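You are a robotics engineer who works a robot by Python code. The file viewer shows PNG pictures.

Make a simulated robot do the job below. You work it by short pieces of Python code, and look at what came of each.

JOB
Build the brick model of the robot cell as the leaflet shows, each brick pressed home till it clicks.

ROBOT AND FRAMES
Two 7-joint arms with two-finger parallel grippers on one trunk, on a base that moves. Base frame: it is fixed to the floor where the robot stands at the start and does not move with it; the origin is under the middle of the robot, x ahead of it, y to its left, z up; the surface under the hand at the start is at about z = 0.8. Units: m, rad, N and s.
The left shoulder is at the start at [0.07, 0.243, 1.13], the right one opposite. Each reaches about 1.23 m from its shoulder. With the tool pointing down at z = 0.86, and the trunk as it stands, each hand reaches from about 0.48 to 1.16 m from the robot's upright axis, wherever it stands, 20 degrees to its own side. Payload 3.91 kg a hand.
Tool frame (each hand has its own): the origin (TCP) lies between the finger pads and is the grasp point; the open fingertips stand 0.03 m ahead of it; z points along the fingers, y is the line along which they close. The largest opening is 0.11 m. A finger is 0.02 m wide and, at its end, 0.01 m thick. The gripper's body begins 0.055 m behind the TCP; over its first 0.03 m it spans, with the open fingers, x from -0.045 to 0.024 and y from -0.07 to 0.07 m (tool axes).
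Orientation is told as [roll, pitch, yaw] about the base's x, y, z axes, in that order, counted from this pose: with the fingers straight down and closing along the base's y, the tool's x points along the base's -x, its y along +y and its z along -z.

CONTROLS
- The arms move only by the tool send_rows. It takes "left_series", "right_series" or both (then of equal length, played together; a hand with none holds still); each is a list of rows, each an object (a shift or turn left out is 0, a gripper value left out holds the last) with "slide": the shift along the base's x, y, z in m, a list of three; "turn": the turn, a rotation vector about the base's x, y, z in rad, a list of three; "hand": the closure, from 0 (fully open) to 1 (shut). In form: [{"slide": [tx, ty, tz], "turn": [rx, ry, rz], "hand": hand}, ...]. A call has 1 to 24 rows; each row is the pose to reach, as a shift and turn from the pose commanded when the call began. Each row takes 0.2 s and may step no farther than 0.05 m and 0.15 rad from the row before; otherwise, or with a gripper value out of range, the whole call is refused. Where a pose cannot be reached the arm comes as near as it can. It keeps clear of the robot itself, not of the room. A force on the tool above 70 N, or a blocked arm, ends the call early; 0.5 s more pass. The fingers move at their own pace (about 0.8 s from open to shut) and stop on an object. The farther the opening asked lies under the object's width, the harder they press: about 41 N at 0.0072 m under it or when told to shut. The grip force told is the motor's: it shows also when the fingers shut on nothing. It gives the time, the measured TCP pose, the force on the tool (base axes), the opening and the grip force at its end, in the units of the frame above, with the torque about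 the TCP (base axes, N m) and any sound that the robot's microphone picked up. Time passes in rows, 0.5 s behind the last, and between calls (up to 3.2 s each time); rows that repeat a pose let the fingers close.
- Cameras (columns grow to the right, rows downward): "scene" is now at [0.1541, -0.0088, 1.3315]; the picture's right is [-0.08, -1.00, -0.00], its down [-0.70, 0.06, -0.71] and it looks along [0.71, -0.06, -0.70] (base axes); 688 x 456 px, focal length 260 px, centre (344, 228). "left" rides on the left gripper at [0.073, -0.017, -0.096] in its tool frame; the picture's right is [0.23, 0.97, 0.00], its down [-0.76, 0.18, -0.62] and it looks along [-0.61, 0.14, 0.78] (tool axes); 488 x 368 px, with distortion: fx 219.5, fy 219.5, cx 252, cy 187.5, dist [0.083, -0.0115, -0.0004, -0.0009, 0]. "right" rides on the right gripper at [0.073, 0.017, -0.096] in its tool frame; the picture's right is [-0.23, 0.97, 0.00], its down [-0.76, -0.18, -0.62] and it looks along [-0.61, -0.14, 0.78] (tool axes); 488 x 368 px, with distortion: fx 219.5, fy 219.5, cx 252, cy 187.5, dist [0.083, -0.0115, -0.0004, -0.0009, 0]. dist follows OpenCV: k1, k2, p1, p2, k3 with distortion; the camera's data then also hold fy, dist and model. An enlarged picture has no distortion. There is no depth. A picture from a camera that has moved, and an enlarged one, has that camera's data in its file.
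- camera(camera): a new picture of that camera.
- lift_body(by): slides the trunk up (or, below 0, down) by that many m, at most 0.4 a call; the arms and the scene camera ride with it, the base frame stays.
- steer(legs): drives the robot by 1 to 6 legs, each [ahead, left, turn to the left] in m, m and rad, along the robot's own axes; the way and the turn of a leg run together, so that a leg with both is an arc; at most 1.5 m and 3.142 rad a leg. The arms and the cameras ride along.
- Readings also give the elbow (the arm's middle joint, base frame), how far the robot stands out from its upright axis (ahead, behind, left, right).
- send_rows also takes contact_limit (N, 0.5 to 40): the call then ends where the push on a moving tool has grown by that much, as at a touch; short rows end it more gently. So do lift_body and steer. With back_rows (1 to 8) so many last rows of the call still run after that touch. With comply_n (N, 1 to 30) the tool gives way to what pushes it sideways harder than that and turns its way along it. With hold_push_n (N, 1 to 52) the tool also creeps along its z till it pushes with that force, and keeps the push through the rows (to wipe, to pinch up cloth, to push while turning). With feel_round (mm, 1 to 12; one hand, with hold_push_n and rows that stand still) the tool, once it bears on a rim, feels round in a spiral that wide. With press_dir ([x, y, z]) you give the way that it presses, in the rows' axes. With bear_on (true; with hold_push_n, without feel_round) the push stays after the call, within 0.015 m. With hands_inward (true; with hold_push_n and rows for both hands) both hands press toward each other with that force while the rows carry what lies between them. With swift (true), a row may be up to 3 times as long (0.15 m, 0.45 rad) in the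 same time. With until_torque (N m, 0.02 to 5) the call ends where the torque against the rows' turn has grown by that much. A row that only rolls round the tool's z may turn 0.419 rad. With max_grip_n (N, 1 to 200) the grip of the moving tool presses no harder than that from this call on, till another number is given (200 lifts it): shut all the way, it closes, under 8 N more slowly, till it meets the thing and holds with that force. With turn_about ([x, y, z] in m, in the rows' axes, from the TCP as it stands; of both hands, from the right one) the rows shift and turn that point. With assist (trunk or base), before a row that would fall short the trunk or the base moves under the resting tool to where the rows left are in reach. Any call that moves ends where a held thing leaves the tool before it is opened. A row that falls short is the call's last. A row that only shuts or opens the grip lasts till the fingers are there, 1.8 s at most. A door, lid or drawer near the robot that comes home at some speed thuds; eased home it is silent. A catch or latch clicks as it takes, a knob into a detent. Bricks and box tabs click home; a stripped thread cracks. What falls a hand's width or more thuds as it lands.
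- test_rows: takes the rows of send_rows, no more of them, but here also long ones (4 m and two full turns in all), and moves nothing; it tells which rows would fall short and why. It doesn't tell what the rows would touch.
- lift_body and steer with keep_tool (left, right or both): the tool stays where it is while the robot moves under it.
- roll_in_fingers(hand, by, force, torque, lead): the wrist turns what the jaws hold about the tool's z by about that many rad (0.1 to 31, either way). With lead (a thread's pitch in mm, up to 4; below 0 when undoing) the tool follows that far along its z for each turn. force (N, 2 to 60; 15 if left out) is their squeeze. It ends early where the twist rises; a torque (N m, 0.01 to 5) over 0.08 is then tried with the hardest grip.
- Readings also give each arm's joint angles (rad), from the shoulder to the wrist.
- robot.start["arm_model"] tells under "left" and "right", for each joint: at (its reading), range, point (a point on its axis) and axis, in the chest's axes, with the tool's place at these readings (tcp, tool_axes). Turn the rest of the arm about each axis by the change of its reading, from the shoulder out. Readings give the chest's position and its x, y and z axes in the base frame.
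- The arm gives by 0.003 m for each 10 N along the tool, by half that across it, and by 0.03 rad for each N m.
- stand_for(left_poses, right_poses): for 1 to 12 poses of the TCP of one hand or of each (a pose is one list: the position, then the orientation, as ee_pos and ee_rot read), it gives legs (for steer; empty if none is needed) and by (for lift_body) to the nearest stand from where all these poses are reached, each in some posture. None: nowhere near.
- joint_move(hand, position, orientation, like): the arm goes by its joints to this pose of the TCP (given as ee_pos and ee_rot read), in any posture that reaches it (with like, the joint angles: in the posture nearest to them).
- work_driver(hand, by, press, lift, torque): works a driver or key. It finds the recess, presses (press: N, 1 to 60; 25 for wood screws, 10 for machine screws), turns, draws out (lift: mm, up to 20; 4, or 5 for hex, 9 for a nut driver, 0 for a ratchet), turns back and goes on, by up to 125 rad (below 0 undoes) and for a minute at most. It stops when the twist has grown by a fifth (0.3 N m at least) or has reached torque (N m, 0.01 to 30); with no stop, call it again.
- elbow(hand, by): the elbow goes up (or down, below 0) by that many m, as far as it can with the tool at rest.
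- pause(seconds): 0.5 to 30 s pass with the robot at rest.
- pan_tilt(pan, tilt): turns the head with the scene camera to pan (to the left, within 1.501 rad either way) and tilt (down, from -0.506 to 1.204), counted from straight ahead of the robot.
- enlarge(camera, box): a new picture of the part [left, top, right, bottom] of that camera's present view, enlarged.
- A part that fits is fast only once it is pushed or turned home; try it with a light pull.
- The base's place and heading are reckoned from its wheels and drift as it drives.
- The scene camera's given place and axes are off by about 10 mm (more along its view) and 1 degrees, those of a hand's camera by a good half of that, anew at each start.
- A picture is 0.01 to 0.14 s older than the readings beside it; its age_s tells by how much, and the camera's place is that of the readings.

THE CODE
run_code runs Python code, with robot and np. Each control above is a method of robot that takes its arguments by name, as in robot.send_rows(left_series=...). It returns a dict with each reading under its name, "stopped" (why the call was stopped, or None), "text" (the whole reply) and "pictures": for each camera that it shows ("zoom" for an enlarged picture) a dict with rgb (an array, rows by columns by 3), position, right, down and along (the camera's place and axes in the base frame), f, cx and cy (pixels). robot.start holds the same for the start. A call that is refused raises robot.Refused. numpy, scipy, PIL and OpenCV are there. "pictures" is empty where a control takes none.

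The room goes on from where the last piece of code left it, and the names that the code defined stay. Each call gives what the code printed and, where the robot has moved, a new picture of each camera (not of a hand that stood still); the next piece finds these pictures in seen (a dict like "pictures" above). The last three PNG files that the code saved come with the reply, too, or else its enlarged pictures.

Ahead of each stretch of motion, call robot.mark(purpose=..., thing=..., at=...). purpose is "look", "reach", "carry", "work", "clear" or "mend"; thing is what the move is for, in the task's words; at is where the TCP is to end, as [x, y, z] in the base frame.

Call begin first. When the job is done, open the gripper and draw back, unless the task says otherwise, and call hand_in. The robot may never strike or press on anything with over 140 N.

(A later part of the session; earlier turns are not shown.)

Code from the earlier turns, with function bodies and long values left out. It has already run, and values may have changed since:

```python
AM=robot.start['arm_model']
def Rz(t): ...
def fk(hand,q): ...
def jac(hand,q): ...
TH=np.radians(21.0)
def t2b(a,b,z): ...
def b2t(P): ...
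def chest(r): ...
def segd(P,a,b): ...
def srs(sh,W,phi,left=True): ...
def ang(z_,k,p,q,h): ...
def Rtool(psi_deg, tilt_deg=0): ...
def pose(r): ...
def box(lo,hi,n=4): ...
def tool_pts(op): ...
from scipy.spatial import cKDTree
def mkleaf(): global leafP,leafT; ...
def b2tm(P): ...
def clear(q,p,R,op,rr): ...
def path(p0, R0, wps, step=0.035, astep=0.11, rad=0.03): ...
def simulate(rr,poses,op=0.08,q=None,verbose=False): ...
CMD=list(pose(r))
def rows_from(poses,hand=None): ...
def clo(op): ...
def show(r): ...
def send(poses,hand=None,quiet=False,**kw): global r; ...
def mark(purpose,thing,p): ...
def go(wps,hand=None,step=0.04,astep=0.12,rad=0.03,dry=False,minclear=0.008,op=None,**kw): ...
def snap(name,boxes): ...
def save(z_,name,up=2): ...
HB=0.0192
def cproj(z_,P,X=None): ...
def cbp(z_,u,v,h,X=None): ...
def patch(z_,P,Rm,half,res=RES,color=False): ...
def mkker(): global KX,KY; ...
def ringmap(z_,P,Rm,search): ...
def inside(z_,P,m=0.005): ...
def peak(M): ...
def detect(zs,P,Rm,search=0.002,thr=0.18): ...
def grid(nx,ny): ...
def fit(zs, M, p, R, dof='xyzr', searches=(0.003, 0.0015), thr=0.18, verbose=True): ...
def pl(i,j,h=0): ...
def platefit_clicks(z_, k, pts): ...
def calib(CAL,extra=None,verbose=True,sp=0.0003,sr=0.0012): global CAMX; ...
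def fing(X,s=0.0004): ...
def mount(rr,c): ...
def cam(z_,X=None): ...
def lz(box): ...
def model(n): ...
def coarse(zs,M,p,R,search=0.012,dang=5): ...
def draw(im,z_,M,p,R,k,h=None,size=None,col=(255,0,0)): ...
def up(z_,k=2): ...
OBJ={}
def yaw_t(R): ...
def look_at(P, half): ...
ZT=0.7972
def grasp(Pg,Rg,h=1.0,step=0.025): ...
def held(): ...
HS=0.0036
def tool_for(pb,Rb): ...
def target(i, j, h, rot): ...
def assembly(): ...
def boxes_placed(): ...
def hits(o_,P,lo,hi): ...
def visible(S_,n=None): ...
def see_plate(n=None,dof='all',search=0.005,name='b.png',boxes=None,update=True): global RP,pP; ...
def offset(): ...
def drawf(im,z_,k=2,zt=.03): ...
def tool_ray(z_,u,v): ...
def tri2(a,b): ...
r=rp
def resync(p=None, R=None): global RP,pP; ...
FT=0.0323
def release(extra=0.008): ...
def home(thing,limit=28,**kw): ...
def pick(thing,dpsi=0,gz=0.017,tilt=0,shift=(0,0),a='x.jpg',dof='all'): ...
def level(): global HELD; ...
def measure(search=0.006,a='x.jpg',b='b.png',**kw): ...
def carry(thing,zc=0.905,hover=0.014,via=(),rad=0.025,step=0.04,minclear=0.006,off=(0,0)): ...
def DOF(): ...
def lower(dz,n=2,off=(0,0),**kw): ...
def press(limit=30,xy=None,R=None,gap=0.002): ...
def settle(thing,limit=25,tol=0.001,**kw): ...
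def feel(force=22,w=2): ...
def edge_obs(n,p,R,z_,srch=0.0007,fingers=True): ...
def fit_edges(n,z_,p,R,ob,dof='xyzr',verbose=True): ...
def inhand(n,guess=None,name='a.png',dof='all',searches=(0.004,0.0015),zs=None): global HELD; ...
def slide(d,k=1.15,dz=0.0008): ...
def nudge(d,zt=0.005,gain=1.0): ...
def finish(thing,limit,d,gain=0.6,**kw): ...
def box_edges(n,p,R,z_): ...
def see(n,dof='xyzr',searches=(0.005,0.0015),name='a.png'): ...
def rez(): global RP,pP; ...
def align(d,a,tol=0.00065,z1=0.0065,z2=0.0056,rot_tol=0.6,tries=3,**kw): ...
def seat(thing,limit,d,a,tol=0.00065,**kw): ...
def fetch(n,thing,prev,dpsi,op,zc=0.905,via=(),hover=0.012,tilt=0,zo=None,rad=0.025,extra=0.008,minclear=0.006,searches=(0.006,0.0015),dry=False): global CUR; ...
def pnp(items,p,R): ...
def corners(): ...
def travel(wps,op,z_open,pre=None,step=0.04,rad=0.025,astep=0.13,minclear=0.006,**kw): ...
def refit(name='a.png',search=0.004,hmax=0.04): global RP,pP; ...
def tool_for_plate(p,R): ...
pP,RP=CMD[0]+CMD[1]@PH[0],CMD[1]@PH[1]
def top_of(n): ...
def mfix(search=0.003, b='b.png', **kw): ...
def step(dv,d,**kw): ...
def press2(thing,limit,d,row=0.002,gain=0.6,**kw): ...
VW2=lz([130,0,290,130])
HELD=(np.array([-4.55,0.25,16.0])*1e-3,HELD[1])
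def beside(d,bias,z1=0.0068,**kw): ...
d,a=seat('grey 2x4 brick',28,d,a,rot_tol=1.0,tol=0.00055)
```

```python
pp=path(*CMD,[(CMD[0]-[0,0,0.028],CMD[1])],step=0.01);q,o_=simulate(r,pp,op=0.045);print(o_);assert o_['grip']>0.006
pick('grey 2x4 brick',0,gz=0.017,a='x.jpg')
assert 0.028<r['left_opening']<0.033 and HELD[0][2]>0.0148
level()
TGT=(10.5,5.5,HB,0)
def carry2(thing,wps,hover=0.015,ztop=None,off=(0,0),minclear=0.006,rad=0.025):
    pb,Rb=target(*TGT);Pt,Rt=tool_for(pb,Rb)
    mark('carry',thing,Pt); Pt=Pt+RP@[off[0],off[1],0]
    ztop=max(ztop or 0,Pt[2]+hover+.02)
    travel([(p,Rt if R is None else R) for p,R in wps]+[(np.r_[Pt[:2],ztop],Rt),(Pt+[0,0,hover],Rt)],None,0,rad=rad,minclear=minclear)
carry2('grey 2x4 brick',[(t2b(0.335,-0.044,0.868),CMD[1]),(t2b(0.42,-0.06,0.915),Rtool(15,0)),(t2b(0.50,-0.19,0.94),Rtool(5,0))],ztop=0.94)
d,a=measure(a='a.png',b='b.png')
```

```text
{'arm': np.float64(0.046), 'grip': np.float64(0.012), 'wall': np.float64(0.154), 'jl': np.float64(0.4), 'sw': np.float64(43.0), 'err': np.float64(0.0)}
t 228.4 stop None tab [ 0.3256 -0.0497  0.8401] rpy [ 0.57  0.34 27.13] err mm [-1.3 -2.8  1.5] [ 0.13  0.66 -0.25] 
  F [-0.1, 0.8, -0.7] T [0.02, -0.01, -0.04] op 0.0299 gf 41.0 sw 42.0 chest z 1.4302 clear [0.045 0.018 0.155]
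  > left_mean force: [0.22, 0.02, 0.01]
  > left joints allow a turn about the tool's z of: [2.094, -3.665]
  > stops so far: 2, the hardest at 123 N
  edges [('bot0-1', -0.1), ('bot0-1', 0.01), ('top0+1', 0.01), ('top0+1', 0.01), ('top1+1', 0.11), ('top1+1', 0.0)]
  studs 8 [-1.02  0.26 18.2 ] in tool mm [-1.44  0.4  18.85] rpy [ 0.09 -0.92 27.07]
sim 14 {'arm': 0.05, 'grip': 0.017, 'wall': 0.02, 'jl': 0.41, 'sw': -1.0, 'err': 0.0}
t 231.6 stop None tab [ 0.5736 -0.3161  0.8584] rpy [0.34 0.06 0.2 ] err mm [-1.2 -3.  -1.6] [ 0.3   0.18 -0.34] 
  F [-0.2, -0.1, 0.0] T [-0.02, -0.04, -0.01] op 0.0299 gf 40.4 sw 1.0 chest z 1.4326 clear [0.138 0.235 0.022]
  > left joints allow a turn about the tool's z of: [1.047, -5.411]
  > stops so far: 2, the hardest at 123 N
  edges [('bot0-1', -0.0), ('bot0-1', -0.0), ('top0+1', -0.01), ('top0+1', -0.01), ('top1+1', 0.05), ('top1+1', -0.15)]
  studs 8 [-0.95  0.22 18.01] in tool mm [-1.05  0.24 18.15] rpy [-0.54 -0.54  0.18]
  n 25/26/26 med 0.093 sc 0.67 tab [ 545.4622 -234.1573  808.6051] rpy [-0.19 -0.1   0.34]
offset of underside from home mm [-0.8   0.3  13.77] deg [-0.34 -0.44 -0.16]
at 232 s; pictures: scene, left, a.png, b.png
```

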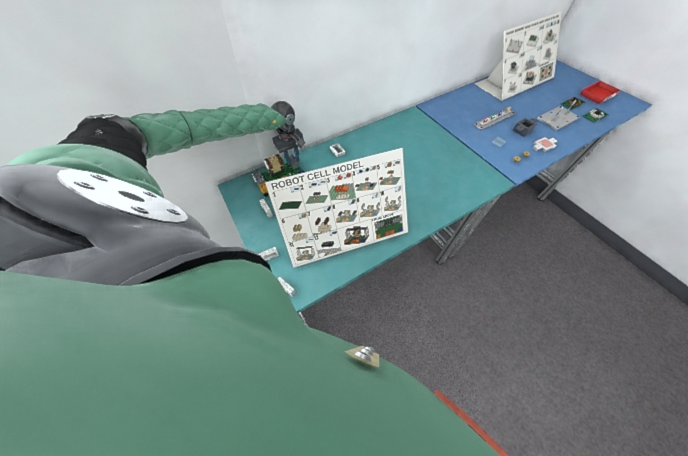

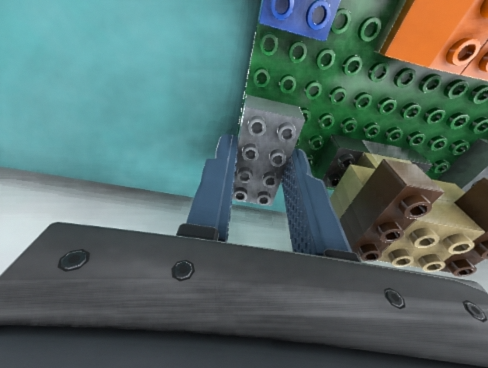

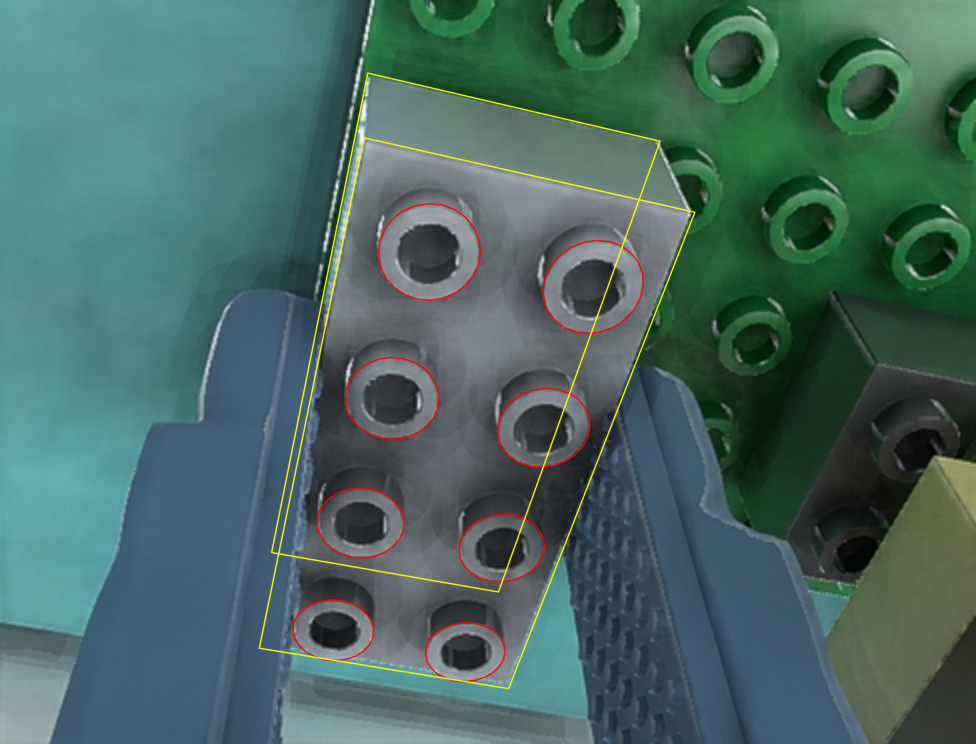

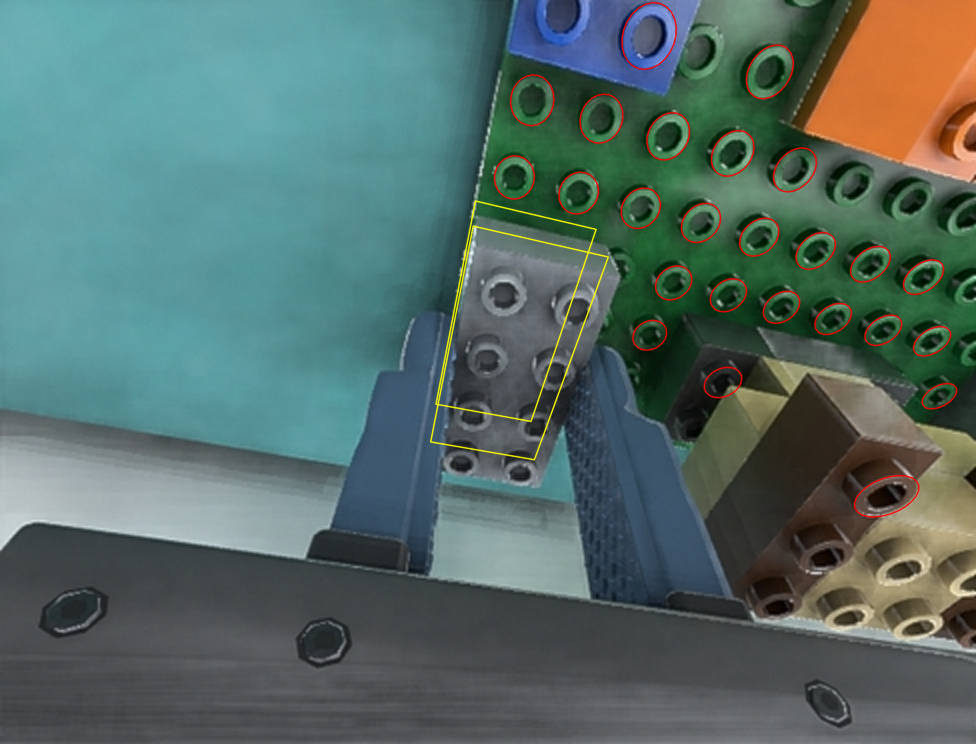

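```python
d,a=seat('grey 2x4 brick',28,d,a,rot_tol=1.0,tol=0.00055)
```

```text
edges [('bot0-1', -0.0), ('bot0-1', -0.0), ('top0+1', -0.01), ('top0+1', -0.01), ('top1+1', 0.01), ('top1+1', 0.02)]
  studs 8 [-1.    0.23 18.09] in tool mm [-1.03  0.25 18.14] rpy [-0.11 -0.52  0.34]
  n 23/24/25 med 0.084 sc 0.68 tab [ 544.9768 -233.4792  808.2297] rpy [-0.32  0.1   0.28]
offset of underside from home mm [ 0.45 -0.45  6.82] deg [ 0.21 -0.62  0.06]
   asked [ 0.72 -0.27 -7.27] got [ 1.25 -0.75 -6.95]
  edges [('bot0-1', -0.03), ('bot0-1', 0.02), ('top0+1', 0.01), ('top0+1', -0.05), ('top1+1', 0.04), ('top1+1', -0.19)]
  studs 8 [-0.94  0.21 18.01] in tool mm [-1.06  0.24 18.17] rpy [-0.55 -0.56  0.22]
  n 24/25/25 med 0.086 sc 0.68 tab [ 545.4346 -233.2986  808.3824] rpy [-0.27  0.16  0.27]
offset of underside from home mm [-0.76 -0.01  5.52] deg [-0.28 -0.72 -0.05]
   asked [-0.81  0.8  -1.22] got [-1.21  0.44 -1.3 ] F [0.0, 0.6, -0.3]
  edges [('bot0-1', -0.01), ('bot0-1', 0.0), ('top0+1', -0.01), ('top0+1', -0.01), ('top1+1', 0.02), ('top1+1', 0.01)]
  studs 8 [-0.93  0.21 17.99] in tool mm [-1.02  0.24 18.11] rpy [-0.03 -0.51  0.34]
  n 22/24/24 med 0.089 sc 0.68 tab [ 545.7669 -234.2803  808.3301] rpy [-0.34  0.15  0.26]
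offset of underside from home mm [0.13 1.2  5.54] deg [ 0.31 -0.66  0.08]
   asked [1.26 0.01 0.  ] got [0.89 1.21 0.02] F [0.4, 0.0, 0.1]
  edges [('bot0-1', -0.0), ('bot0-1', -0.01), ('top0+1', -0.0), ('top0+1', -0.01), ('top1+1', 0.01), ('top1+1', 0.01)]
  studs 8 [-0.95  0.2  18.02] in tool mm [-1.05  0.24 18.16] rpy [-0.1  -0.51  0.34]
  n 22/24/25 med 0.093 sc 0.68 tab [ 545.0861 -234.5762  808.7459] rpy [-0.29  0.03  0.26]
offset of underside from home mm [ 0.66 -0.23  5.08] deg [ 0.19 -0.55  0.08]
   asked [-0.18 -1.7   0.  ] got [ 0.53 -1.43 -0.46] F [0.1, 0.4, -0.5]
NOT ALIGNED
at 234 s; pictures: scene, left, b.png
```

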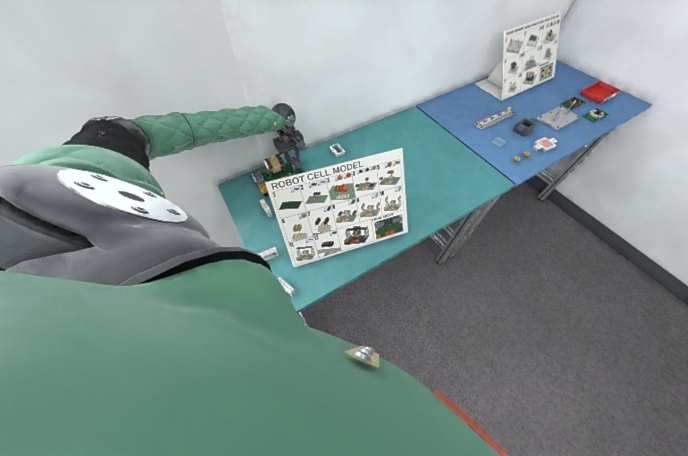

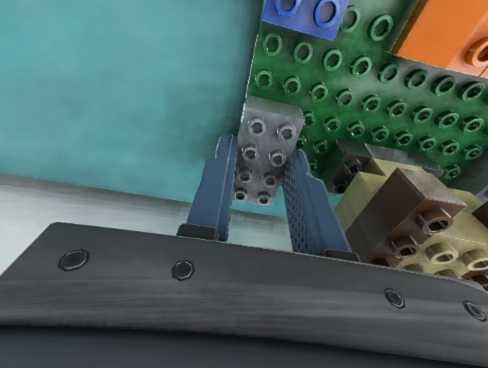

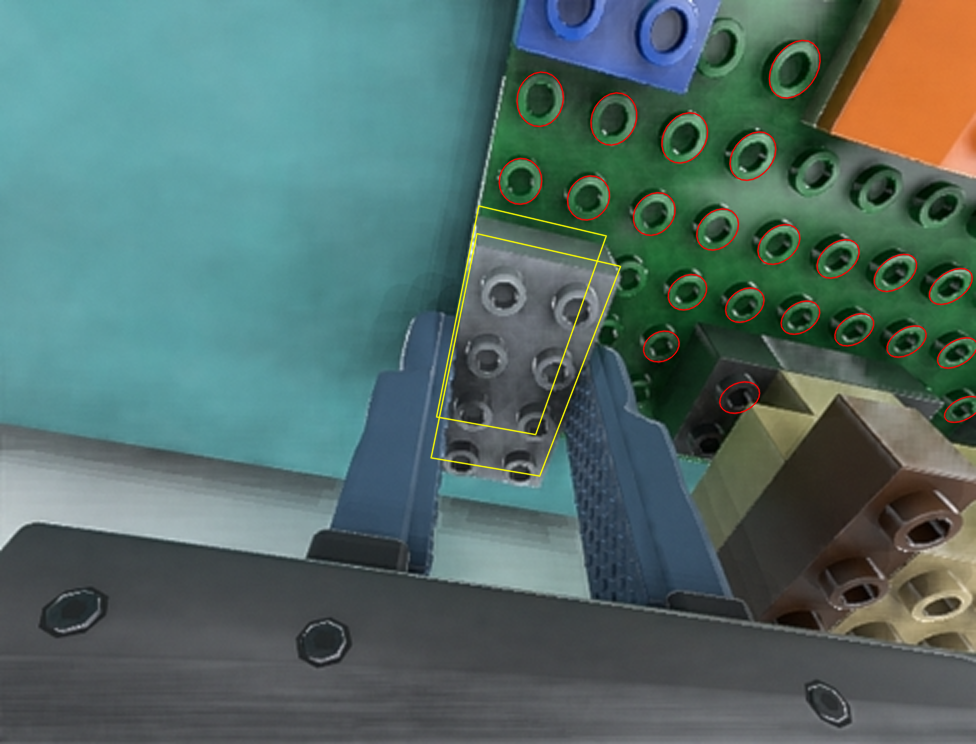

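```python
d,a=finish('grey 2x4 brick',28,d,gain=0.8)
```

```text
t 236.1 stop stopped in row 6 (left hand): the force on the tool changed by as much as was asked; the commanded pose now lies on the row's line, as far along as the tool got tab [ 0.5752 -0.3196  0.8489] rpy [0.86 0.23 0.31] err mm [ 0.7 -5.  14.8] [ 0.72  0.53 -0.23] 
  F [0.8, -1.6, 5.1] T [0.02, 0.04, 0.03] op 0.0299 gf 41.0 sw 0.0 chest z 1.4323 clear [0.134 0.241 0.021]
  > left joints allow a turn about the tool's z of: [1.047, -5.411]
  > stops so far: 2, the hardest at 123 N
  > stopped in row 6 (left hand): the force on the tool changed by as much as was asked; the commanded pose now lies on the row's line, as far along as the tool got
  edges [('bot0-1', -0.0), ('bot0-1', -0.01), ('top0+1', -0.01), ('top0+1', -0.01), ('top1+1', 0.01), ('top1+1', 0.01)]
  studs 8 [-0.91  0.09 17.71] in tool mm [-1.08  0.14 17.96] rpy [ 0.48 -0.33  0.31]
  n 24/25/25 med 0.089 sc 0.68 tab [ 545.0617 -234.5148  806.9822] rpy [-0.7  -0.16  0.32]
offset of underside from home mm [ 0.02 -0.    3.19] deg [ 1.18 -0.17 -0.02]
at 236 s; pictures: scene, b.png
```

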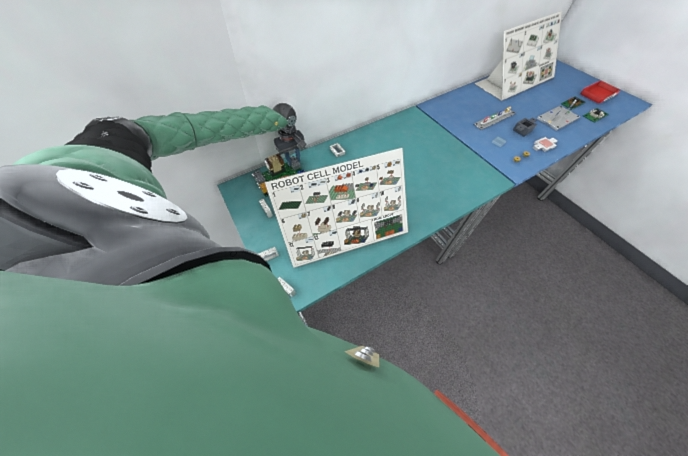

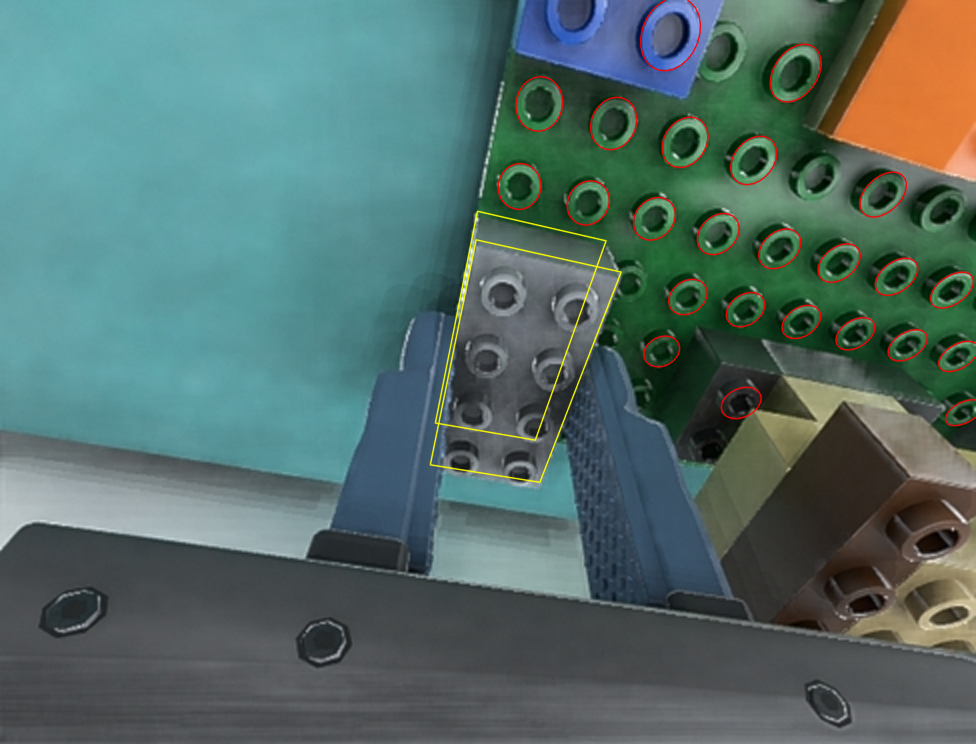

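```python
d,a=finish('grey 2x4 brick',34,d,gain=0.0)
```

```text
t 237.8 stop None tab [ 0.5743 -0.3172  0.8448] rpy [0.   0.   0.43] err mm [-1.  -3.1 13.8] [ 0.    0.   -0.11] 
  F [-4.5, 3.6, 32.0] T [0.0, 0.09, -0.05] op 0.0299 gf 41.0 sw 0.0 chest z 1.4322 clear [0.13  0.241 0.022]
  > left joints allow a turn about the tool's z of: [1.047, -5.411]
  > heard: click
  > stops so far: 2, the hardest at 123 N
  edges [('bot0-1', -0.01), ('bot0-1', -0.0), ('top0+1', -0.01), ('top0+1', -0.01), ('top1+1', 0.03), ('top1+1', -0.01)]
  studs 8 [-0.98  0.13 17.75] in tool mm [-1.13  0.17 17.96] rpy [ 0.42 -0.2   0.29]
  n 3/3/23 med 0.000 sc 0.21 tab [ 543.6966 -228.4787  801.9653] rpy [0.47 0.06 1.11]
offset of underside from home mm [ 0.18 -6.58 -7.37] deg [-0.06 -0.27 -0.81]
HOME G2
at 238 s; pictures: scene, right, left, b.png
```

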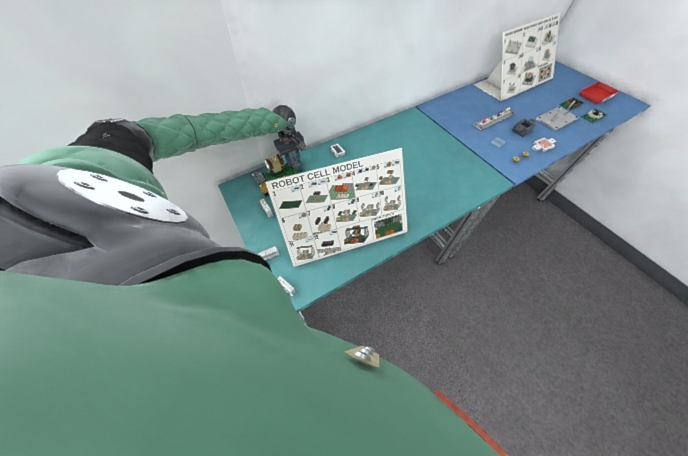

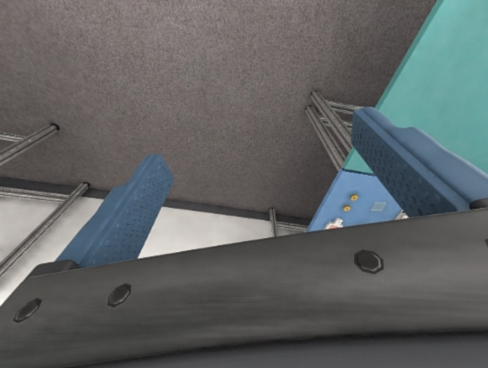

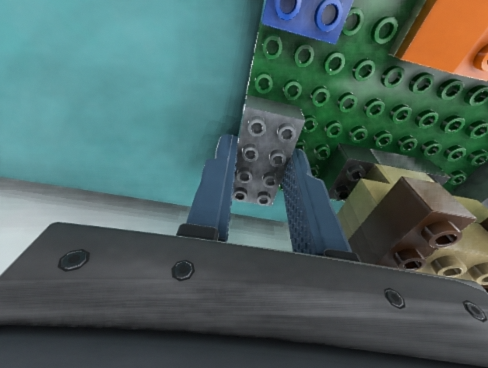

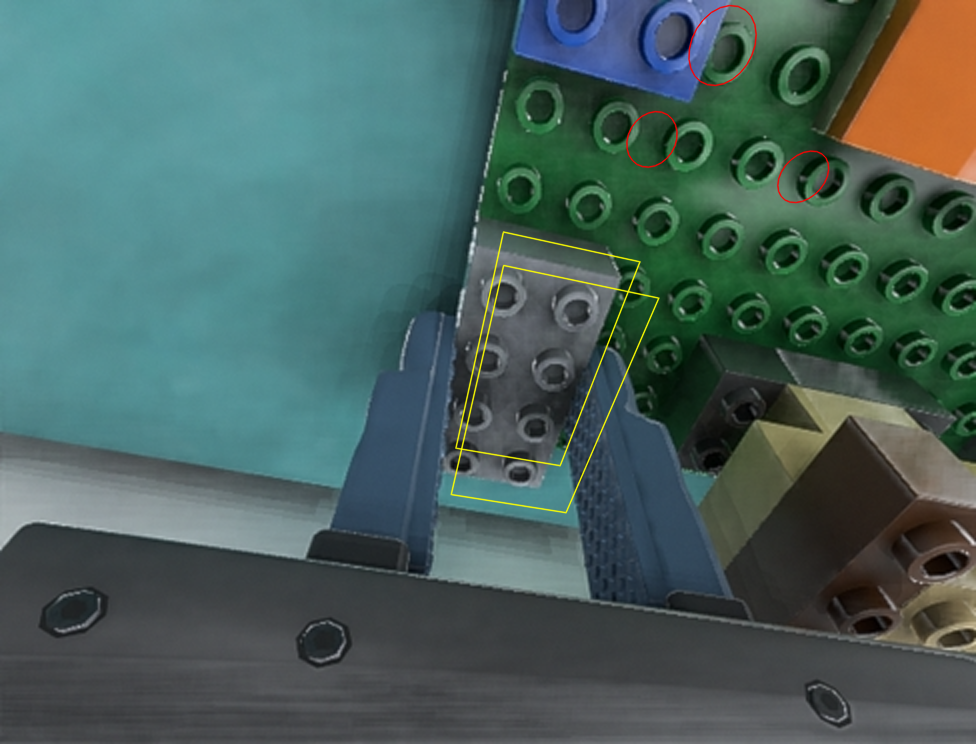

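```python
mark('clear','grey 2x4 brick',np.array(r['left_ee_pos']))
send([(CMD[0]+[0,0,0.0055],CMD[1].copy()),(CMD[0]+[0,0,0.011],CMD[1].copy())])
CMD[0]=np.r_[CMD[0][:2],r['left_ee_pos'][2]]
p,R=held();RP=Rz(TH+np.radians(0.3));pP=p-RP@pl(*TGT[:3])
d,a=measure(search=0.004,a='a.png',b='b.png');rez();print(b2t(pP),b2t(CMD[0]))
```

```text
t 238.7 stop None tab [ 0.5743 -0.3174  0.8449] rpy [0.   0.   0.43] err mm [-0.9 -3.3 -2.8] [ 0.    0.   -0.11] 
  F [-0.1, 2.1, 9.7] T [0.01, -0.15, 0.0] op 0.0299 gf 41.1 sw 0.0 chest z 1.4319 clear [0.133 0.241 0.022]
  > left joints allow a turn about the tool's z of: [1.047, -5.411]
  > stops so far: 2, the hardest at 123 N
  edges [('bot0-1', -0.0), ('bot0-1', -0.01), ('top0+1', -0.0), ('top0+1', -0.01), ('top1+1', 0.01), ('top1+1', 0.01)]
  studs 8 [-0.98  0.14 17.74] in tool mm [-1.13  0.19 17.95] rpy [ 0.44 -0.2   0.31]
  n 23/24/24 med 0.062 sc 0.68 tab [ 545.0506 -234.5289  807.7302] rpy [0.18 0.14 0.32]
offset of underside from home mm [0.04 0.04 0.34] deg [ 0.27 -0.34 -0.01]
[ 0.545  -0.2345  0.807 ] [ 0.5763 -0.3147  0.8445]
at 239 s; pictures: scene, a.png, b.png
```

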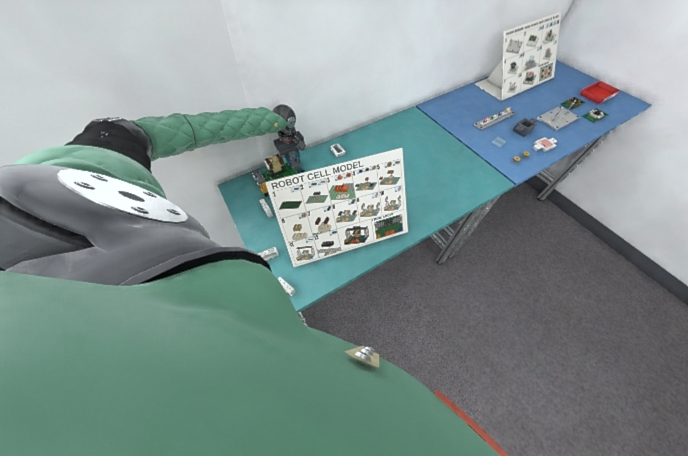

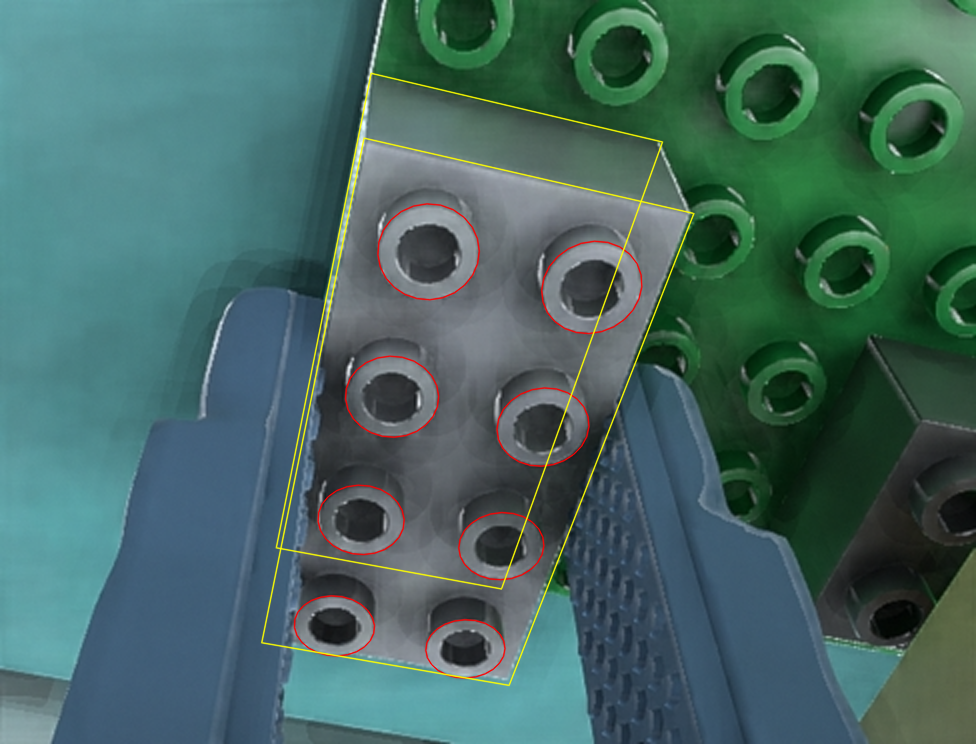

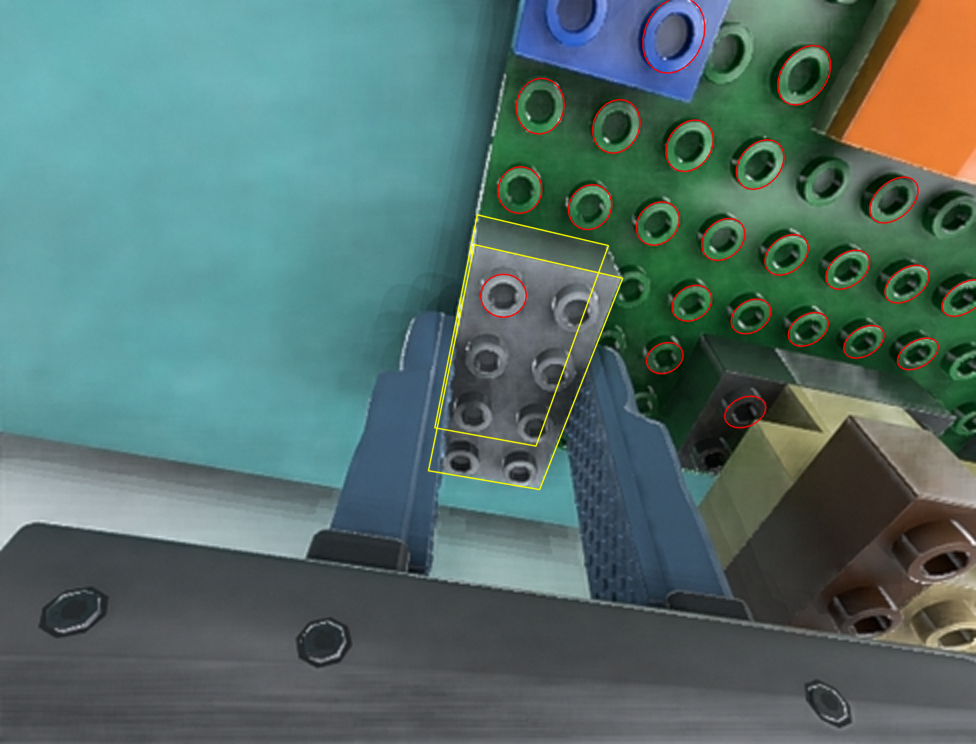

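```python
CMD[0]=CMD[0]-[0,0,0.003]
zt0=VW2['zt']
c1=cbp(VW2,585/2,637/2,zt0+.0158);c3=cbp(VW2,216/2,521/2,zt0+.0158);c4=cbp(VW2,753/2,0,zt0+.0158);c5=cbp(VW2,246/2,0,zt0+.0158)
for c in(c1,c3,c4,c5):print(b2t(c))
print(yaw_t(np.c_[c1-c4,c1,c1]),yaw_t(np.c_[c3-c5,c1,c1]))
cp,cR=chest(r);pts=fk('left',r['left_joint angles'])[2];print(b2tm(cp+pts@cR.T).round(3))
for th in(0,10,20,25,30,35,40,45):
    Rg=Rtool(87.5,th);tip=t2b(0.5595,-0.527,ZT+0.008);Pg=tip-Rg@[0,0,FT]
    pp=path(*CMD,[(CMD[0]+[0,0,.06],CMD[1]),(t2b(0.54,-0.45,0.90),Rtool(87.5,th/2)),(Pg+[0,0,.03],Rg),(Pg,Rg)],step=.03)
    q,o_=simulate(r,pp,op=0.076);print(th,{k:float(v) for k,v in o_.items()},q.round(2))
print(AM['left']['range'])
```

```text
[ 0.5914 -0.5016  0.8125]
[ 0.5907 -0.5396  0.8125]
[ 0.5362 -0.5003  0.8125]
[ 0.5479 -0.5387  0.8125]
-1.3271710651976976 -1.2319852347226603
[[-0.175  0.018  1.432]
 [-0.096  0.054  1.432]
 [ 0.052  0.084  1.374]
 [ 0.401  0.12   1.228]
 [ 0.479 -0.008  1.161]
 [ 0.574 -0.311  1.041]
 [ 0.574 -0.311  0.986]]
0 {'arm': 0.027, 'grip': 0.228, 'wall': 0.016, 'jl': 0.57, 'sw': -23.0, 'err': 0.0} [ 0.77  0.75 -0.81  0.95 -2.12  1.37 -0.43]
10 {'arm': 0.015, 'grip': 0.228, 'wall': 0.017, 'jl': 0.46, 'sw': -23.0, 'err': 0.0} [ 0.85  0.68 -0.87  0.83 -2.18  1.5  -0.44]
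20 {'arm': 0.02, 'grip': 0.228, 'wall': 0.018, 'jl': 0.35, 'sw': -23.0, 'err': 0.0} [ 0.93  0.59 -0.94  0.65 -2.25  1.61 -0.49]
25 {'arm': 0.026, 'grip': 0.227, 'wall': 0.019, 'jl': 0.3, 'sw': -23.0, 'err': 0.0} [ 0.98  0.53 -0.97  0.53 -2.29  1.64 -0.53]
30 {'arm': 0.032, 'grip': 0.227, 'wall': 0.019, 'jl': 0.26, 'sw': -22.0, 'err': 0.0} [ 1.03  0.44 -1.01  0.33 -2.33  1.65 -0.59]
35 {'arm': 0.03, 'grip': 0.227, 'wall': 0.02, 'jl': 0.11, 'sw': -22.0, 'err': 0.019} [ 1.08  0.35 -1.02  0.15 -2.4   1.65 -0.65]
40 {'arm': 0.03, 'grip': 0.227, 'wall': 0.02, 'jl': 0.01, 'sw': 159.0, 'err': 0.0362} [ 1.11  0.3  -1.08  0.05 -2.43  1.68 -0.68]
45 {'arm': 0.025, 'grip': 0.226, 'wall': 0.02, 'jl': -0.07, 'sw': 161.0, 'err': 0.053} [ 1.13  0.25 -1.11 -0.04 -2.47  1.71 -0.71]
[[-1.15192, 2.96706], [-0.40143, 2.56563], [-2.56563, 2.56563], [0.03491, 2.51327], [-2.86234, 2.86234], [-2.00713, 2.00713], [-3.00197, 3.00197]]
at 239 s; pictures: none, as the robot has not moved
```

```python
TH4=25;yaw4=-1.3
c4t=t2b(0.5591,-0.5198,ZT+0.008)   # middle of the lying window's body
Ry4=Rz(TH+np.radians(yaw4))
Rg4=Rtool(90+yaw4,TH4);tip4=c4t+Ry4@[0,-0.003,-0.0015];Pg4=tip4-Rg4@[0,0,FT]
Ph4=Pg4+[0,0,0.026]
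w1=[(np.r_[CMD[0][:2],0.895],CMD[1]),(t2b(0.555,-0.40,0.90),Rtool(35,8)),(np.r_[Ph4[:2],Ph4[2]+.025],Rg4),(Ph4,Rg4),(Pg4,Rg4)]
pp=path(*CMD,w1,step=.04,astep=.13,rad=.02);q,o_=simulate(r,pp,op=0.078,verbose=True)
Rs4=Rtool(90,TH4-90);Ps4=t2b(0.555,-0.06,ZT+0.022)-Rs4@[0,0,FT]
w2=[(Pg4+[0,0.02,0.05],Rg4),(t2b(0.55,-0.33,0.95),Rtool(90,-5)),(t2b(0.55,-0.15,0.945),Rtool(90,-42)),(Ps4+[0,0,0.05],Rs4),(Ps4,Rs4)]
pp2=path(Pg4,Rg4,w2,step=.04,astep=.13,rad=.02);print();q2,o_=simulate(r,pp2,op=0.064,q=q,verbose=True);print(q2.round(2))
Ru=Rtool(90,0);Pu=t2b(0.555,-0.06,ZT+0.0384+HS+0.006)
pp3=path(Ps4,Rs4,[(Pu,Ru)],step=.04,astep=.13);print();q3,o_=simulate(r,pp3,op=0.078,q=q2,verbose=True)
rows=rows_from([w1[0],w1[1],w1[2],w1[4],w2[0],w2[1],w2[2],w2[3],w2[4]])
try: print(robot.test_rows(left_series=rows)['text'][:1500])
except Exception as e: print(e)
```

```text
[ 0.5763 -0.3147  0.8645] [0.141 0.235 0.02  0.787 0.573 0.   ]
[ 0.5743 -0.3226  0.8953] [ 0.148  0.227  0.025  0.744 -0.464  0.   ]
[ 0.57   -0.3398  0.8965] [ 0.139  0.228  0.025  0.716 -2.371  0.   ]
[ 0.5657 -0.357   0.8975] [ 0.13   0.23   0.026  0.683 -4.315  0.   ]
[ 0.5614 -0.3742  0.8985] [ 0.12   0.235  0.027  0.647 -6.285  0.   ]
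[ 0.5571 -0.3914  0.8995] [ 0.111  0.241  0.029  0.609 -8.268  0.   ]
[ 0.5552 -0.4088  0.899 ] [  0.101   0.252   0.029   0.557 -10.411   0.   ]
[ 0.5557 -0.4261  0.8969] [  0.091   0.26    0.027   0.498 -12.614   0.   ]
[ 0.5562 -0.4434  0.8949] [  0.08    0.267   0.026   0.442 -14.72    0.   ]
[ 0.5567 -0.4608  0.8929] [  0.069   0.275   0.026   0.391 -16.744   0.   ]
[ 0.5571 -0.4781  0.8908] [  0.057   0.285   0.026   0.346 -18.702   0.   ]
[ 0.5576 -0.4954  0.8888] [  0.043   0.295   0.027   0.306 -20.609   0.   ]
[ 0.5581 -0.5127  0.8868] [  0.032   0.299   0.029   0.275 -22.48    0.   ]
[ 0.5585 -0.53    0.8841] [  0.032   0.305   0.031   0.256 -24.323   0.   ]
[ 0.5587 -0.5364  0.8502] [  0.024   0.318   0.032   0.314 -24.924   0.   ]
[ 0.5587 -0.5364  0.833 ] [  0.02    0.324   0.032   0.351 -24.952   0.   ]

[ 0.5618 -0.5283  0.8548] [  0.024   0.317   0.029   0.3   -24.545   0.   ]
[ 0.5648 -0.5067  0.886 ] [  0.03    0.305   0.026   0.249 -23.864   0.   ]
[ 0.5619 -0.4703  0.8999] [  0.053   0.288   0.029   0.282 -22.514   0.   ]
[ 0.5588 -0.4336  0.913 ] [  0.079   0.271   0.032   0.347 -20.402   0.   ]
[ 0.5557 -0.3969  0.9261] [  0.104   0.255   0.035   0.436 -17.354   0.   ]
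[ 0.5526 -0.3602  0.9392] [  0.127   0.239   0.038   0.552 -13.114   0.   ]
[ 0.5501 -0.3226  0.9491] [ 0.149  0.224  0.041  0.715 -6.973  0.   ]
[ 0.55   -0.2868  0.9488] [0.164 0.213 0.041 0.876 1.584 0.   ]
[ 0.55   -0.2513  0.9478] [ 0.176  0.204  0.041  0.829 13.724  0.   ]
[ 0.55   -0.2159  0.9468] [ 0.191  0.201  0.041  0.798 30.26   0.   ]
[ 0.55   -0.1805  0.9458] [ 0.208  0.199  0.041  0.784 39.15   0.   ]
[ 0.5503 -0.1446  0.941 ] [ 0.227  0.207  0.041  0.792 41.329  0.   ]
[ 0.5517 -0.1095  0.9239] [ 0.25   0.227  0.039  0.647 45.103  0.   ]
[ 0.5532 -0.0748  0.9058] [ 0.276  0.253  0.038  0.375 51.058  0.   ]
[ 0.5546 -0.0408  0.8867] [ 0.304  0.28   0.036  0.236 58.193  0.   ]
[ 0.555  -0.0307  0.8505] [ 0.311  0.3    0.036  0.174 63.427  0.   ]
[ 0.555  -0.0307  0.8329] [ 0.31   0.307  0.036  0.157 65.16   0.   ]
[ 0.76  1.54 -2.    1.44  0.98  0.89 -2.84]

[ 0.555  -0.0327  0.8337] [ 0.306  0.303  0.036  0.193 62.943  0.   ]
[ 0.555  -0.0359  0.835 ] [ 0.296  0.297  0.036  0.282 59.24   0.   ]
[ 0.555  -0.0391  0.8364] [ 0.284  0.29   0.036  0.438 55.656  0.   ]
[ 0.555  -0.0424  0.8378] [ 0.271  0.281  0.036  0.723 52.444  0.   ]
[ 0.555  -0.0456  0.8391] [ 0.258  0.271  0.036  0.896 50.02   0.   ]
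[ 0.555  -0.0488  0.8405] [ 0.244  0.261  0.036  0.89  47.919  0.   ]
[ 0.555  -0.0521  0.8419] [ 0.231  0.252  0.036  0.878 45.052  0.   ]
[ 0.555  -0.0553  0.8432] [ 0.218  0.245  0.036  0.873 41.763  0.   ]
[ 0.555  -0.0585  0.8446] [ 0.205  0.24   0.036  0.875 38.381  0.   ]
[ 0.555  -0.06    0.8452] [ 0.2    0.239  0.036  0.878 36.86   0.   ]
every row is in reach
at 239 s; pictures: scene
```

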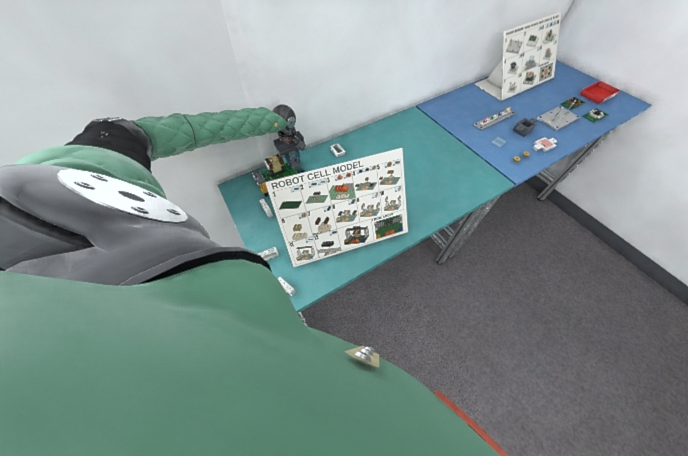

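```python
def qs(poses,q=None):
    for ps in poses:
        q,o_=simulate(r,[ps],op=0.07,q=q);cp,cR=chest(r);pts=b2tm(cp+fk('left',q)[2]@cR.T)
        print(b2t(ps[0]).round(3),q.round(2),'elbow',pts[3].round(2),o_['arm'],o_['wall'])
    return q
q,_=simulate(r,pp,op=0.078);q=qs(pp2,q);print();q=qs(pp3,q)
```

```text
[ 0.562 -0.528  0.855] [ 0.94  0.58 -0.91  0.64 -2.31  1.71 -0.48] elbow [ 0.31 -0.19  1.18] 0.024 0.029
[ 0.565 -0.507  0.886] [ 0.89  0.68 -0.88  0.83 -2.27  1.76 -0.43] elbow [ 0.34 -0.14  1.18] 0.03 0.026
[ 0.562 -0.47   0.9  ] [ 0.79  0.79 -0.81  1.04 -2.21  1.72 -0.37] elbow [ 0.36 -0.07  1.17] 0.053 0.029
[ 0.559 -0.434  0.913] [ 0.69  0.9  -0.74  1.21 -2.14  1.66 -0.32] elbow [ 0.38 -0.01  1.17] 0.079 0.032
[ 0.556 -0.397  0.926] [ 0.58  1.   -0.67  1.35 -2.07  1.57 -0.29] elbow [0.39 0.06 1.19] 0.104 0.035
[ 0.553 -0.36   0.939] [ 0.46  1.1  -0.59  1.47 -1.99  1.46 -0.26] elbow [0.39 0.11 1.21] 0.127 0.038
[ 0.55  -0.323  0.949] [ 0.32  1.2  -0.52  1.57 -1.9   1.29 -0.25] elbow [0.4  0.17 1.24] 0.149 0.041
[ 0.55  -0.287  0.949] [ 0.14  1.32 -0.45  1.64 -1.8   1.06 -0.27] elbow [0.4  0.22 1.29] 0.164 0.041
[ 0.55  -0.251  0.948] [-0.06  1.45 -0.4   1.68 -1.64  0.78 -0.32] elbow [0.4  0.25 1.35] 0.176 0.041
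[ 0.55  -0.216  0.947] [-0.24  1.62 -0.44  1.71 -1.34  0.43 -0.5 ] elbow [0.41 0.24 1.43] 0.191 0.041
[ 0.55  -0.18   0.946] [-0.02  1.69 -0.78  1.73 -0.75  0.24 -1.06] elbow [0.41 0.25 1.47] 0.208 0.041
[ 0.55  -0.145  0.941] [ 0.47  1.69 -1.32  1.72 -0.04  0.25 -1.83] elbow [0.39 0.28 1.46] 0.227 0.041
[ 0.552 -0.109  0.924] [ 0.74  1.69 -1.66  1.68  0.46  0.37 -2.36] elbow [0.39 0.3  1.45] 0.25 0.039
[ 0.553 -0.075  0.906] [ 0.8   1.68 -1.82  1.62  0.72  0.55 -2.63] elbow [0.39 0.3  1.44] 0.276 0.038
[ 0.555 -0.041  0.887] [ 0.8   1.65 -1.93  1.55  0.87  0.76 -2.77] elbow [0.39 0.29 1.43] 0.304 0.036
[ 0.555 -0.031  0.85 ] [ 0.77  1.58 -1.99  1.47  0.96  0.87 -2.83] elbow [0.4  0.27 1.4 ] 0.311 0.036
[ 0.555 -0.031  0.833] [ 0.76  1.54 -2.    1.44  0.98  0.89 -2.84] elbow [0.4  0.26 1.39] 0.31 0.036

[ 0.555 -0.033  0.834] [ 0.78  1.56 -1.99  1.46  0.93  0.79 -2.81] elbow [0.4  0.26 1.39] 0.306 0.036
[ 0.555 -0.036  0.835] [ 0.81  1.6  -1.96  1.51  0.81  0.62 -2.72] elbow [0.4  0.27 1.41] 0.296 0.036
[ 0.555 -0.039  0.836] [ 0.82  1.62 -1.92  1.55  0.64  0.46 -2.56] elbow [0.4  0.28 1.42] 0.284 0.036
[ 0.555 -0.042  0.838] [ 0.79  1.63 -1.84  1.58  0.33  0.33 -2.27] elbow [0.4  0.28 1.42] 0.271 0.036
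[ 0.555 -0.046  0.839] [ 0.66  1.64 -1.67  1.6  -0.19  0.25 -1.75] elbow [0.4  0.28 1.43] 0.258 0.036
[ 0.555 -0.049  0.84 ] [ 0.48  1.64 -1.45  1.62 -0.83  0.27 -1.11] elbow [0.4  0.27 1.43] 0.244 0.036
[ 0.555 -0.052  0.842] [ 0.42  1.63 -1.35  1.64 -1.26  0.37 -0.69] elbow [0.4  0.27 1.43] 0.231 0.036
[ 0.555 -0.055  0.843] [ 0.42  1.61 -1.31  1.64 -1.48  0.52 -0.48] elbow [0.4  0.26 1.42] 0.218 0.036
[ 0.555 -0.059  0.845] [ 0.44  1.59 -1.27  1.64 -1.61  0.68 -0.36] elbow [0.41 0.26 1.41] 0.205 0.036
[ 0.555 -0.06   0.845] [ 0.44  1.57 -1.26  1.63 -1.65  0.76 -0.33] elbow [0.41 0.25 1.41] 0.2 0.036
at 239 s; pictures: none, as the robot has not moved
```

```python
def model_pts():
    P=[]
    for lo,hi in boxes_placed(): P.append(box(lo,hi+[0,0,0.004],5))
    return pP+np.vstack(P)@RP.T
def mclear(q,p,R,op):
    MP=model_pts();cp,cR=chest(r);pf,Rf,pts,_=fk('left',q);pts=cp+pts@cR.T;pts[5:]+=p-(cp+cR@pf)
    d=pts[3]-pts[5];d/=np.linalg.norm(d)
    arm=min(segd(MP,pts[3],pts[5]+d*.1)-.072,segd(MP,pts[5]+d*.1,pts[5])-.056,segd(MP,pts[5],p-R@[0,0,.14])-.052)
    G=p+tool_pts(op)@R.T;return round(arm,3),round(cKDTree(MP).query(G)[0].min(),3),round(G[:,2].min()-ZT,3)
def qs(poses,q=None,op=0.07):
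    for ps in poses:
        q,o_=simulate(r,[ps],op=op,q=q);cp,cR=chest(r);pts=b2tm(cp+fk('left',q)[2]@cR.T)
        print(b2t(ps[0]).round(3),q.round(2),'elb',pts[3].round(2),'leaf',o_['arm'],'wall',o_['wall'],'model,table',*mclear(q,*ps,op))
    return q
Rs4=Rtool(90,TH4-90);tipS=t2b(0.55,-0.57,ZT+0.022);Ps4=tipS-Rs4@[0,0,FT]
def about_tip(tips_R): return [(t-R@[0,0,FT],R) for t,R in tips_R]
pp2=about_tip(path(tip4,Rg4,[(tip4+[0,0,.012],Rtool(89,TH4-5)),(tipS+[0,0,.022],Rtool(90,-45)),(tipS+[0,0,.010],Rs4),(tipS,Rs4)],step=.03,astep=.13,rad=.01))
q,_=simulate(r,pp,op=0.078);q=qs(pp2,q);print()
Ru=Rtool(90,0)
pp3=about_tip(path(tipS,Rs4,[(tipS+[0,0,0.0],Ru)],step=.04,astep=.13));q=qs(pp3,q)
```

```text
[ 0.559 -0.534  0.843] [ 0.92  0.59 -0.88  0.67 -2.29  1.65 -0.47] elb [ 0.31 -0.18  1.17] leaf 0.017 wall 0.032 model,table 0.197 0.183 0.015
[ 0.558 -0.535  0.85 ] [ 0.86  0.65 -0.83  0.8  -2.25  1.59 -0.43] elb [ 0.33 -0.15  1.16] leaf 0.012 wall 0.033 model,table 0.183 0.187 0.021
[ 0.557 -0.536  0.853] [ 0.81  0.69 -0.78  0.89 -2.21  1.51 -0.41] elb [ 0.34 -0.12  1.15] leaf 0.011 wall 0.033 model,table 0.172 0.187 0.025
[ 0.556 -0.537  0.856] [ 0.76  0.73 -0.73  0.97 -2.18  1.42 -0.4 ] elb [ 0.34 -0.09  1.15] leaf 0.019 wall 0.034 model,table 0.162 0.181 0.029
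[ 0.555 -0.539  0.858] [ 0.71  0.75 -0.68  1.04 -2.14  1.32 -0.4 ] elb [ 0.34 -0.06  1.14] leaf 0.022 wall 0.035 model,table 0.152 0.175 0.03
[ 0.554 -0.54   0.86 ] [ 0.65  0.78 -0.63  1.09 -2.1   1.22 -0.4 ] elb [ 0.34 -0.04  1.13] leaf 0.025 wall 0.036 model,table 0.141 0.169 0.032
[ 0.553 -0.541  0.862] [ 0.6   0.79 -0.58  1.13 -2.06  1.12 -0.42] elb [ 0.34 -0.02  1.12] leaf 0.028 wall 0.037 model,table 0.129 0.164 0.033
[ 0.552 -0.543  0.863] [ 0.54  0.8  -0.53  1.17 -2.02  1.01 -0.46] elb [ 0.34 -0.    1.11] leaf 0.03 wall 0.038 model,table 0.116 0.159 0.035
[ 0.551 -0.544  0.864] [ 0.49  0.8  -0.48  1.19 -1.96  0.9  -0.51] elb [0.33 0.01 1.1 ] leaf 0.03 wall 0.039 model,table 0.101 0.151 0.036
[ 0.55  -0.546  0.864] [ 0.44  0.79 -0.43  1.2  -1.89  0.8  -0.58] elb [0.33 0.03 1.09] leaf 0.03 wall 0.041 model,table 0.085 0.143 0.038
[ 0.55  -0.546  0.86 ] [ 0.39  0.77 -0.37  1.19 -1.79  0.7  -0.7 ] elb [0.31 0.04 1.08] leaf 0.031 wall 0.041 model,table 0.063 0.128 0.035
[ 0.55  -0.543  0.852] [ 0.35  0.74 -0.3   1.17 -1.65  0.63 -0.88] elb [0.3  0.04 1.06] leaf 0.033 wall 0.041 model,table 0.039 0.11 0.03
[ 0.55  -0.541  0.844] [ 0.31  0.68 -0.21  1.14 -1.49  0.6  -1.11] elb [0.28 0.04 1.04] leaf 0.031 wall 0.041 model,table 0.016 0.096 0.025
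[ 0.55  -0.541  0.833] [ 0.31  0.65 -0.18  1.11 -1.44  0.6  -1.2 ] elb [0.27 0.03 1.03] leaf 0.027 wall 0.041 model,table 0.005 0.091 0.014

[ 0.55  -0.542  0.835] [ 0.33  0.69 -0.25  1.13 -1.53  0.6  -1.06] elb [0.28 0.04 1.04] leaf 0.031 wall 0.041 model,table 0.016 0.096 0.014
[ 0.55  -0.544  0.838] [ 0.38  0.75 -0.36  1.15 -1.67  0.63 -0.85] elb [0.31 0.04 1.07] leaf 0.032 wall 0.041 model,table 0.037 0.108 0.015
[ 0.55  -0.547  0.842] [ 0.43  0.78 -0.45  1.16 -1.79  0.7  -0.68] elb [0.32 0.03 1.09] leaf 0.031 wall 0.041 model,table 0.06 0.124 0.016
[ 0.55  -0.55   0.844] [ 0.49  0.8  -0.52  1.15 -1.89  0.79 -0.56] elb [0.33 0.01 1.1 ] leaf 0.029 wall 0.041 model,table 0.082 0.141 0.017
[ 0.55  -0.553  0.847] [ 0.55  0.8  -0.58  1.13 -1.96  0.91 -0.48] elb [ 0.34 -0.    1.11] leaf 0.026 wall 0.041 model,table 0.102 0.155 0.019
[ 0.55  -0.556  0.849] [ 0.61  0.79 -0.63  1.1  -2.02  1.02 -0.43] elb [ 0.34 -0.03  1.12] leaf 0.024 wall 0.041 model,table 0.121 0.169 0.02
[ 0.55 -0.56  0.85] [ 0.68  0.77 -0.69  1.06 -2.06  1.14 -0.4 ] elb [ 0.34 -0.05  1.13] leaf 0.021 wall 0.041 model,table 0.138 0.181 0.021
[ 0.55  -0.564  0.851] [ 0.74  0.74 -0.74  1.   -2.1   1.25 -0.39] elb [ 0.34 -0.08  1.14] leaf 0.018 wall 0.041 model,table 0.155 0.192 0.022
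[ 0.55  -0.568  0.851] [ 0.8   0.7  -0.79  0.92 -2.14  1.35 -0.39] elb [ 0.34 -0.11  1.15] leaf 0.012 wall 0.041 model,table 0.172 0.204 0.024
[ 0.55  -0.57   0.852] [ 0.83  0.68 -0.81  0.88 -2.15  1.39 -0.39] elb [ 0.33 -0.13  1.16] leaf 0.011 wall 0.041 model,table 0.179 0.21 0.024
at 239 s; pictures: none, as the robot has not moved
```

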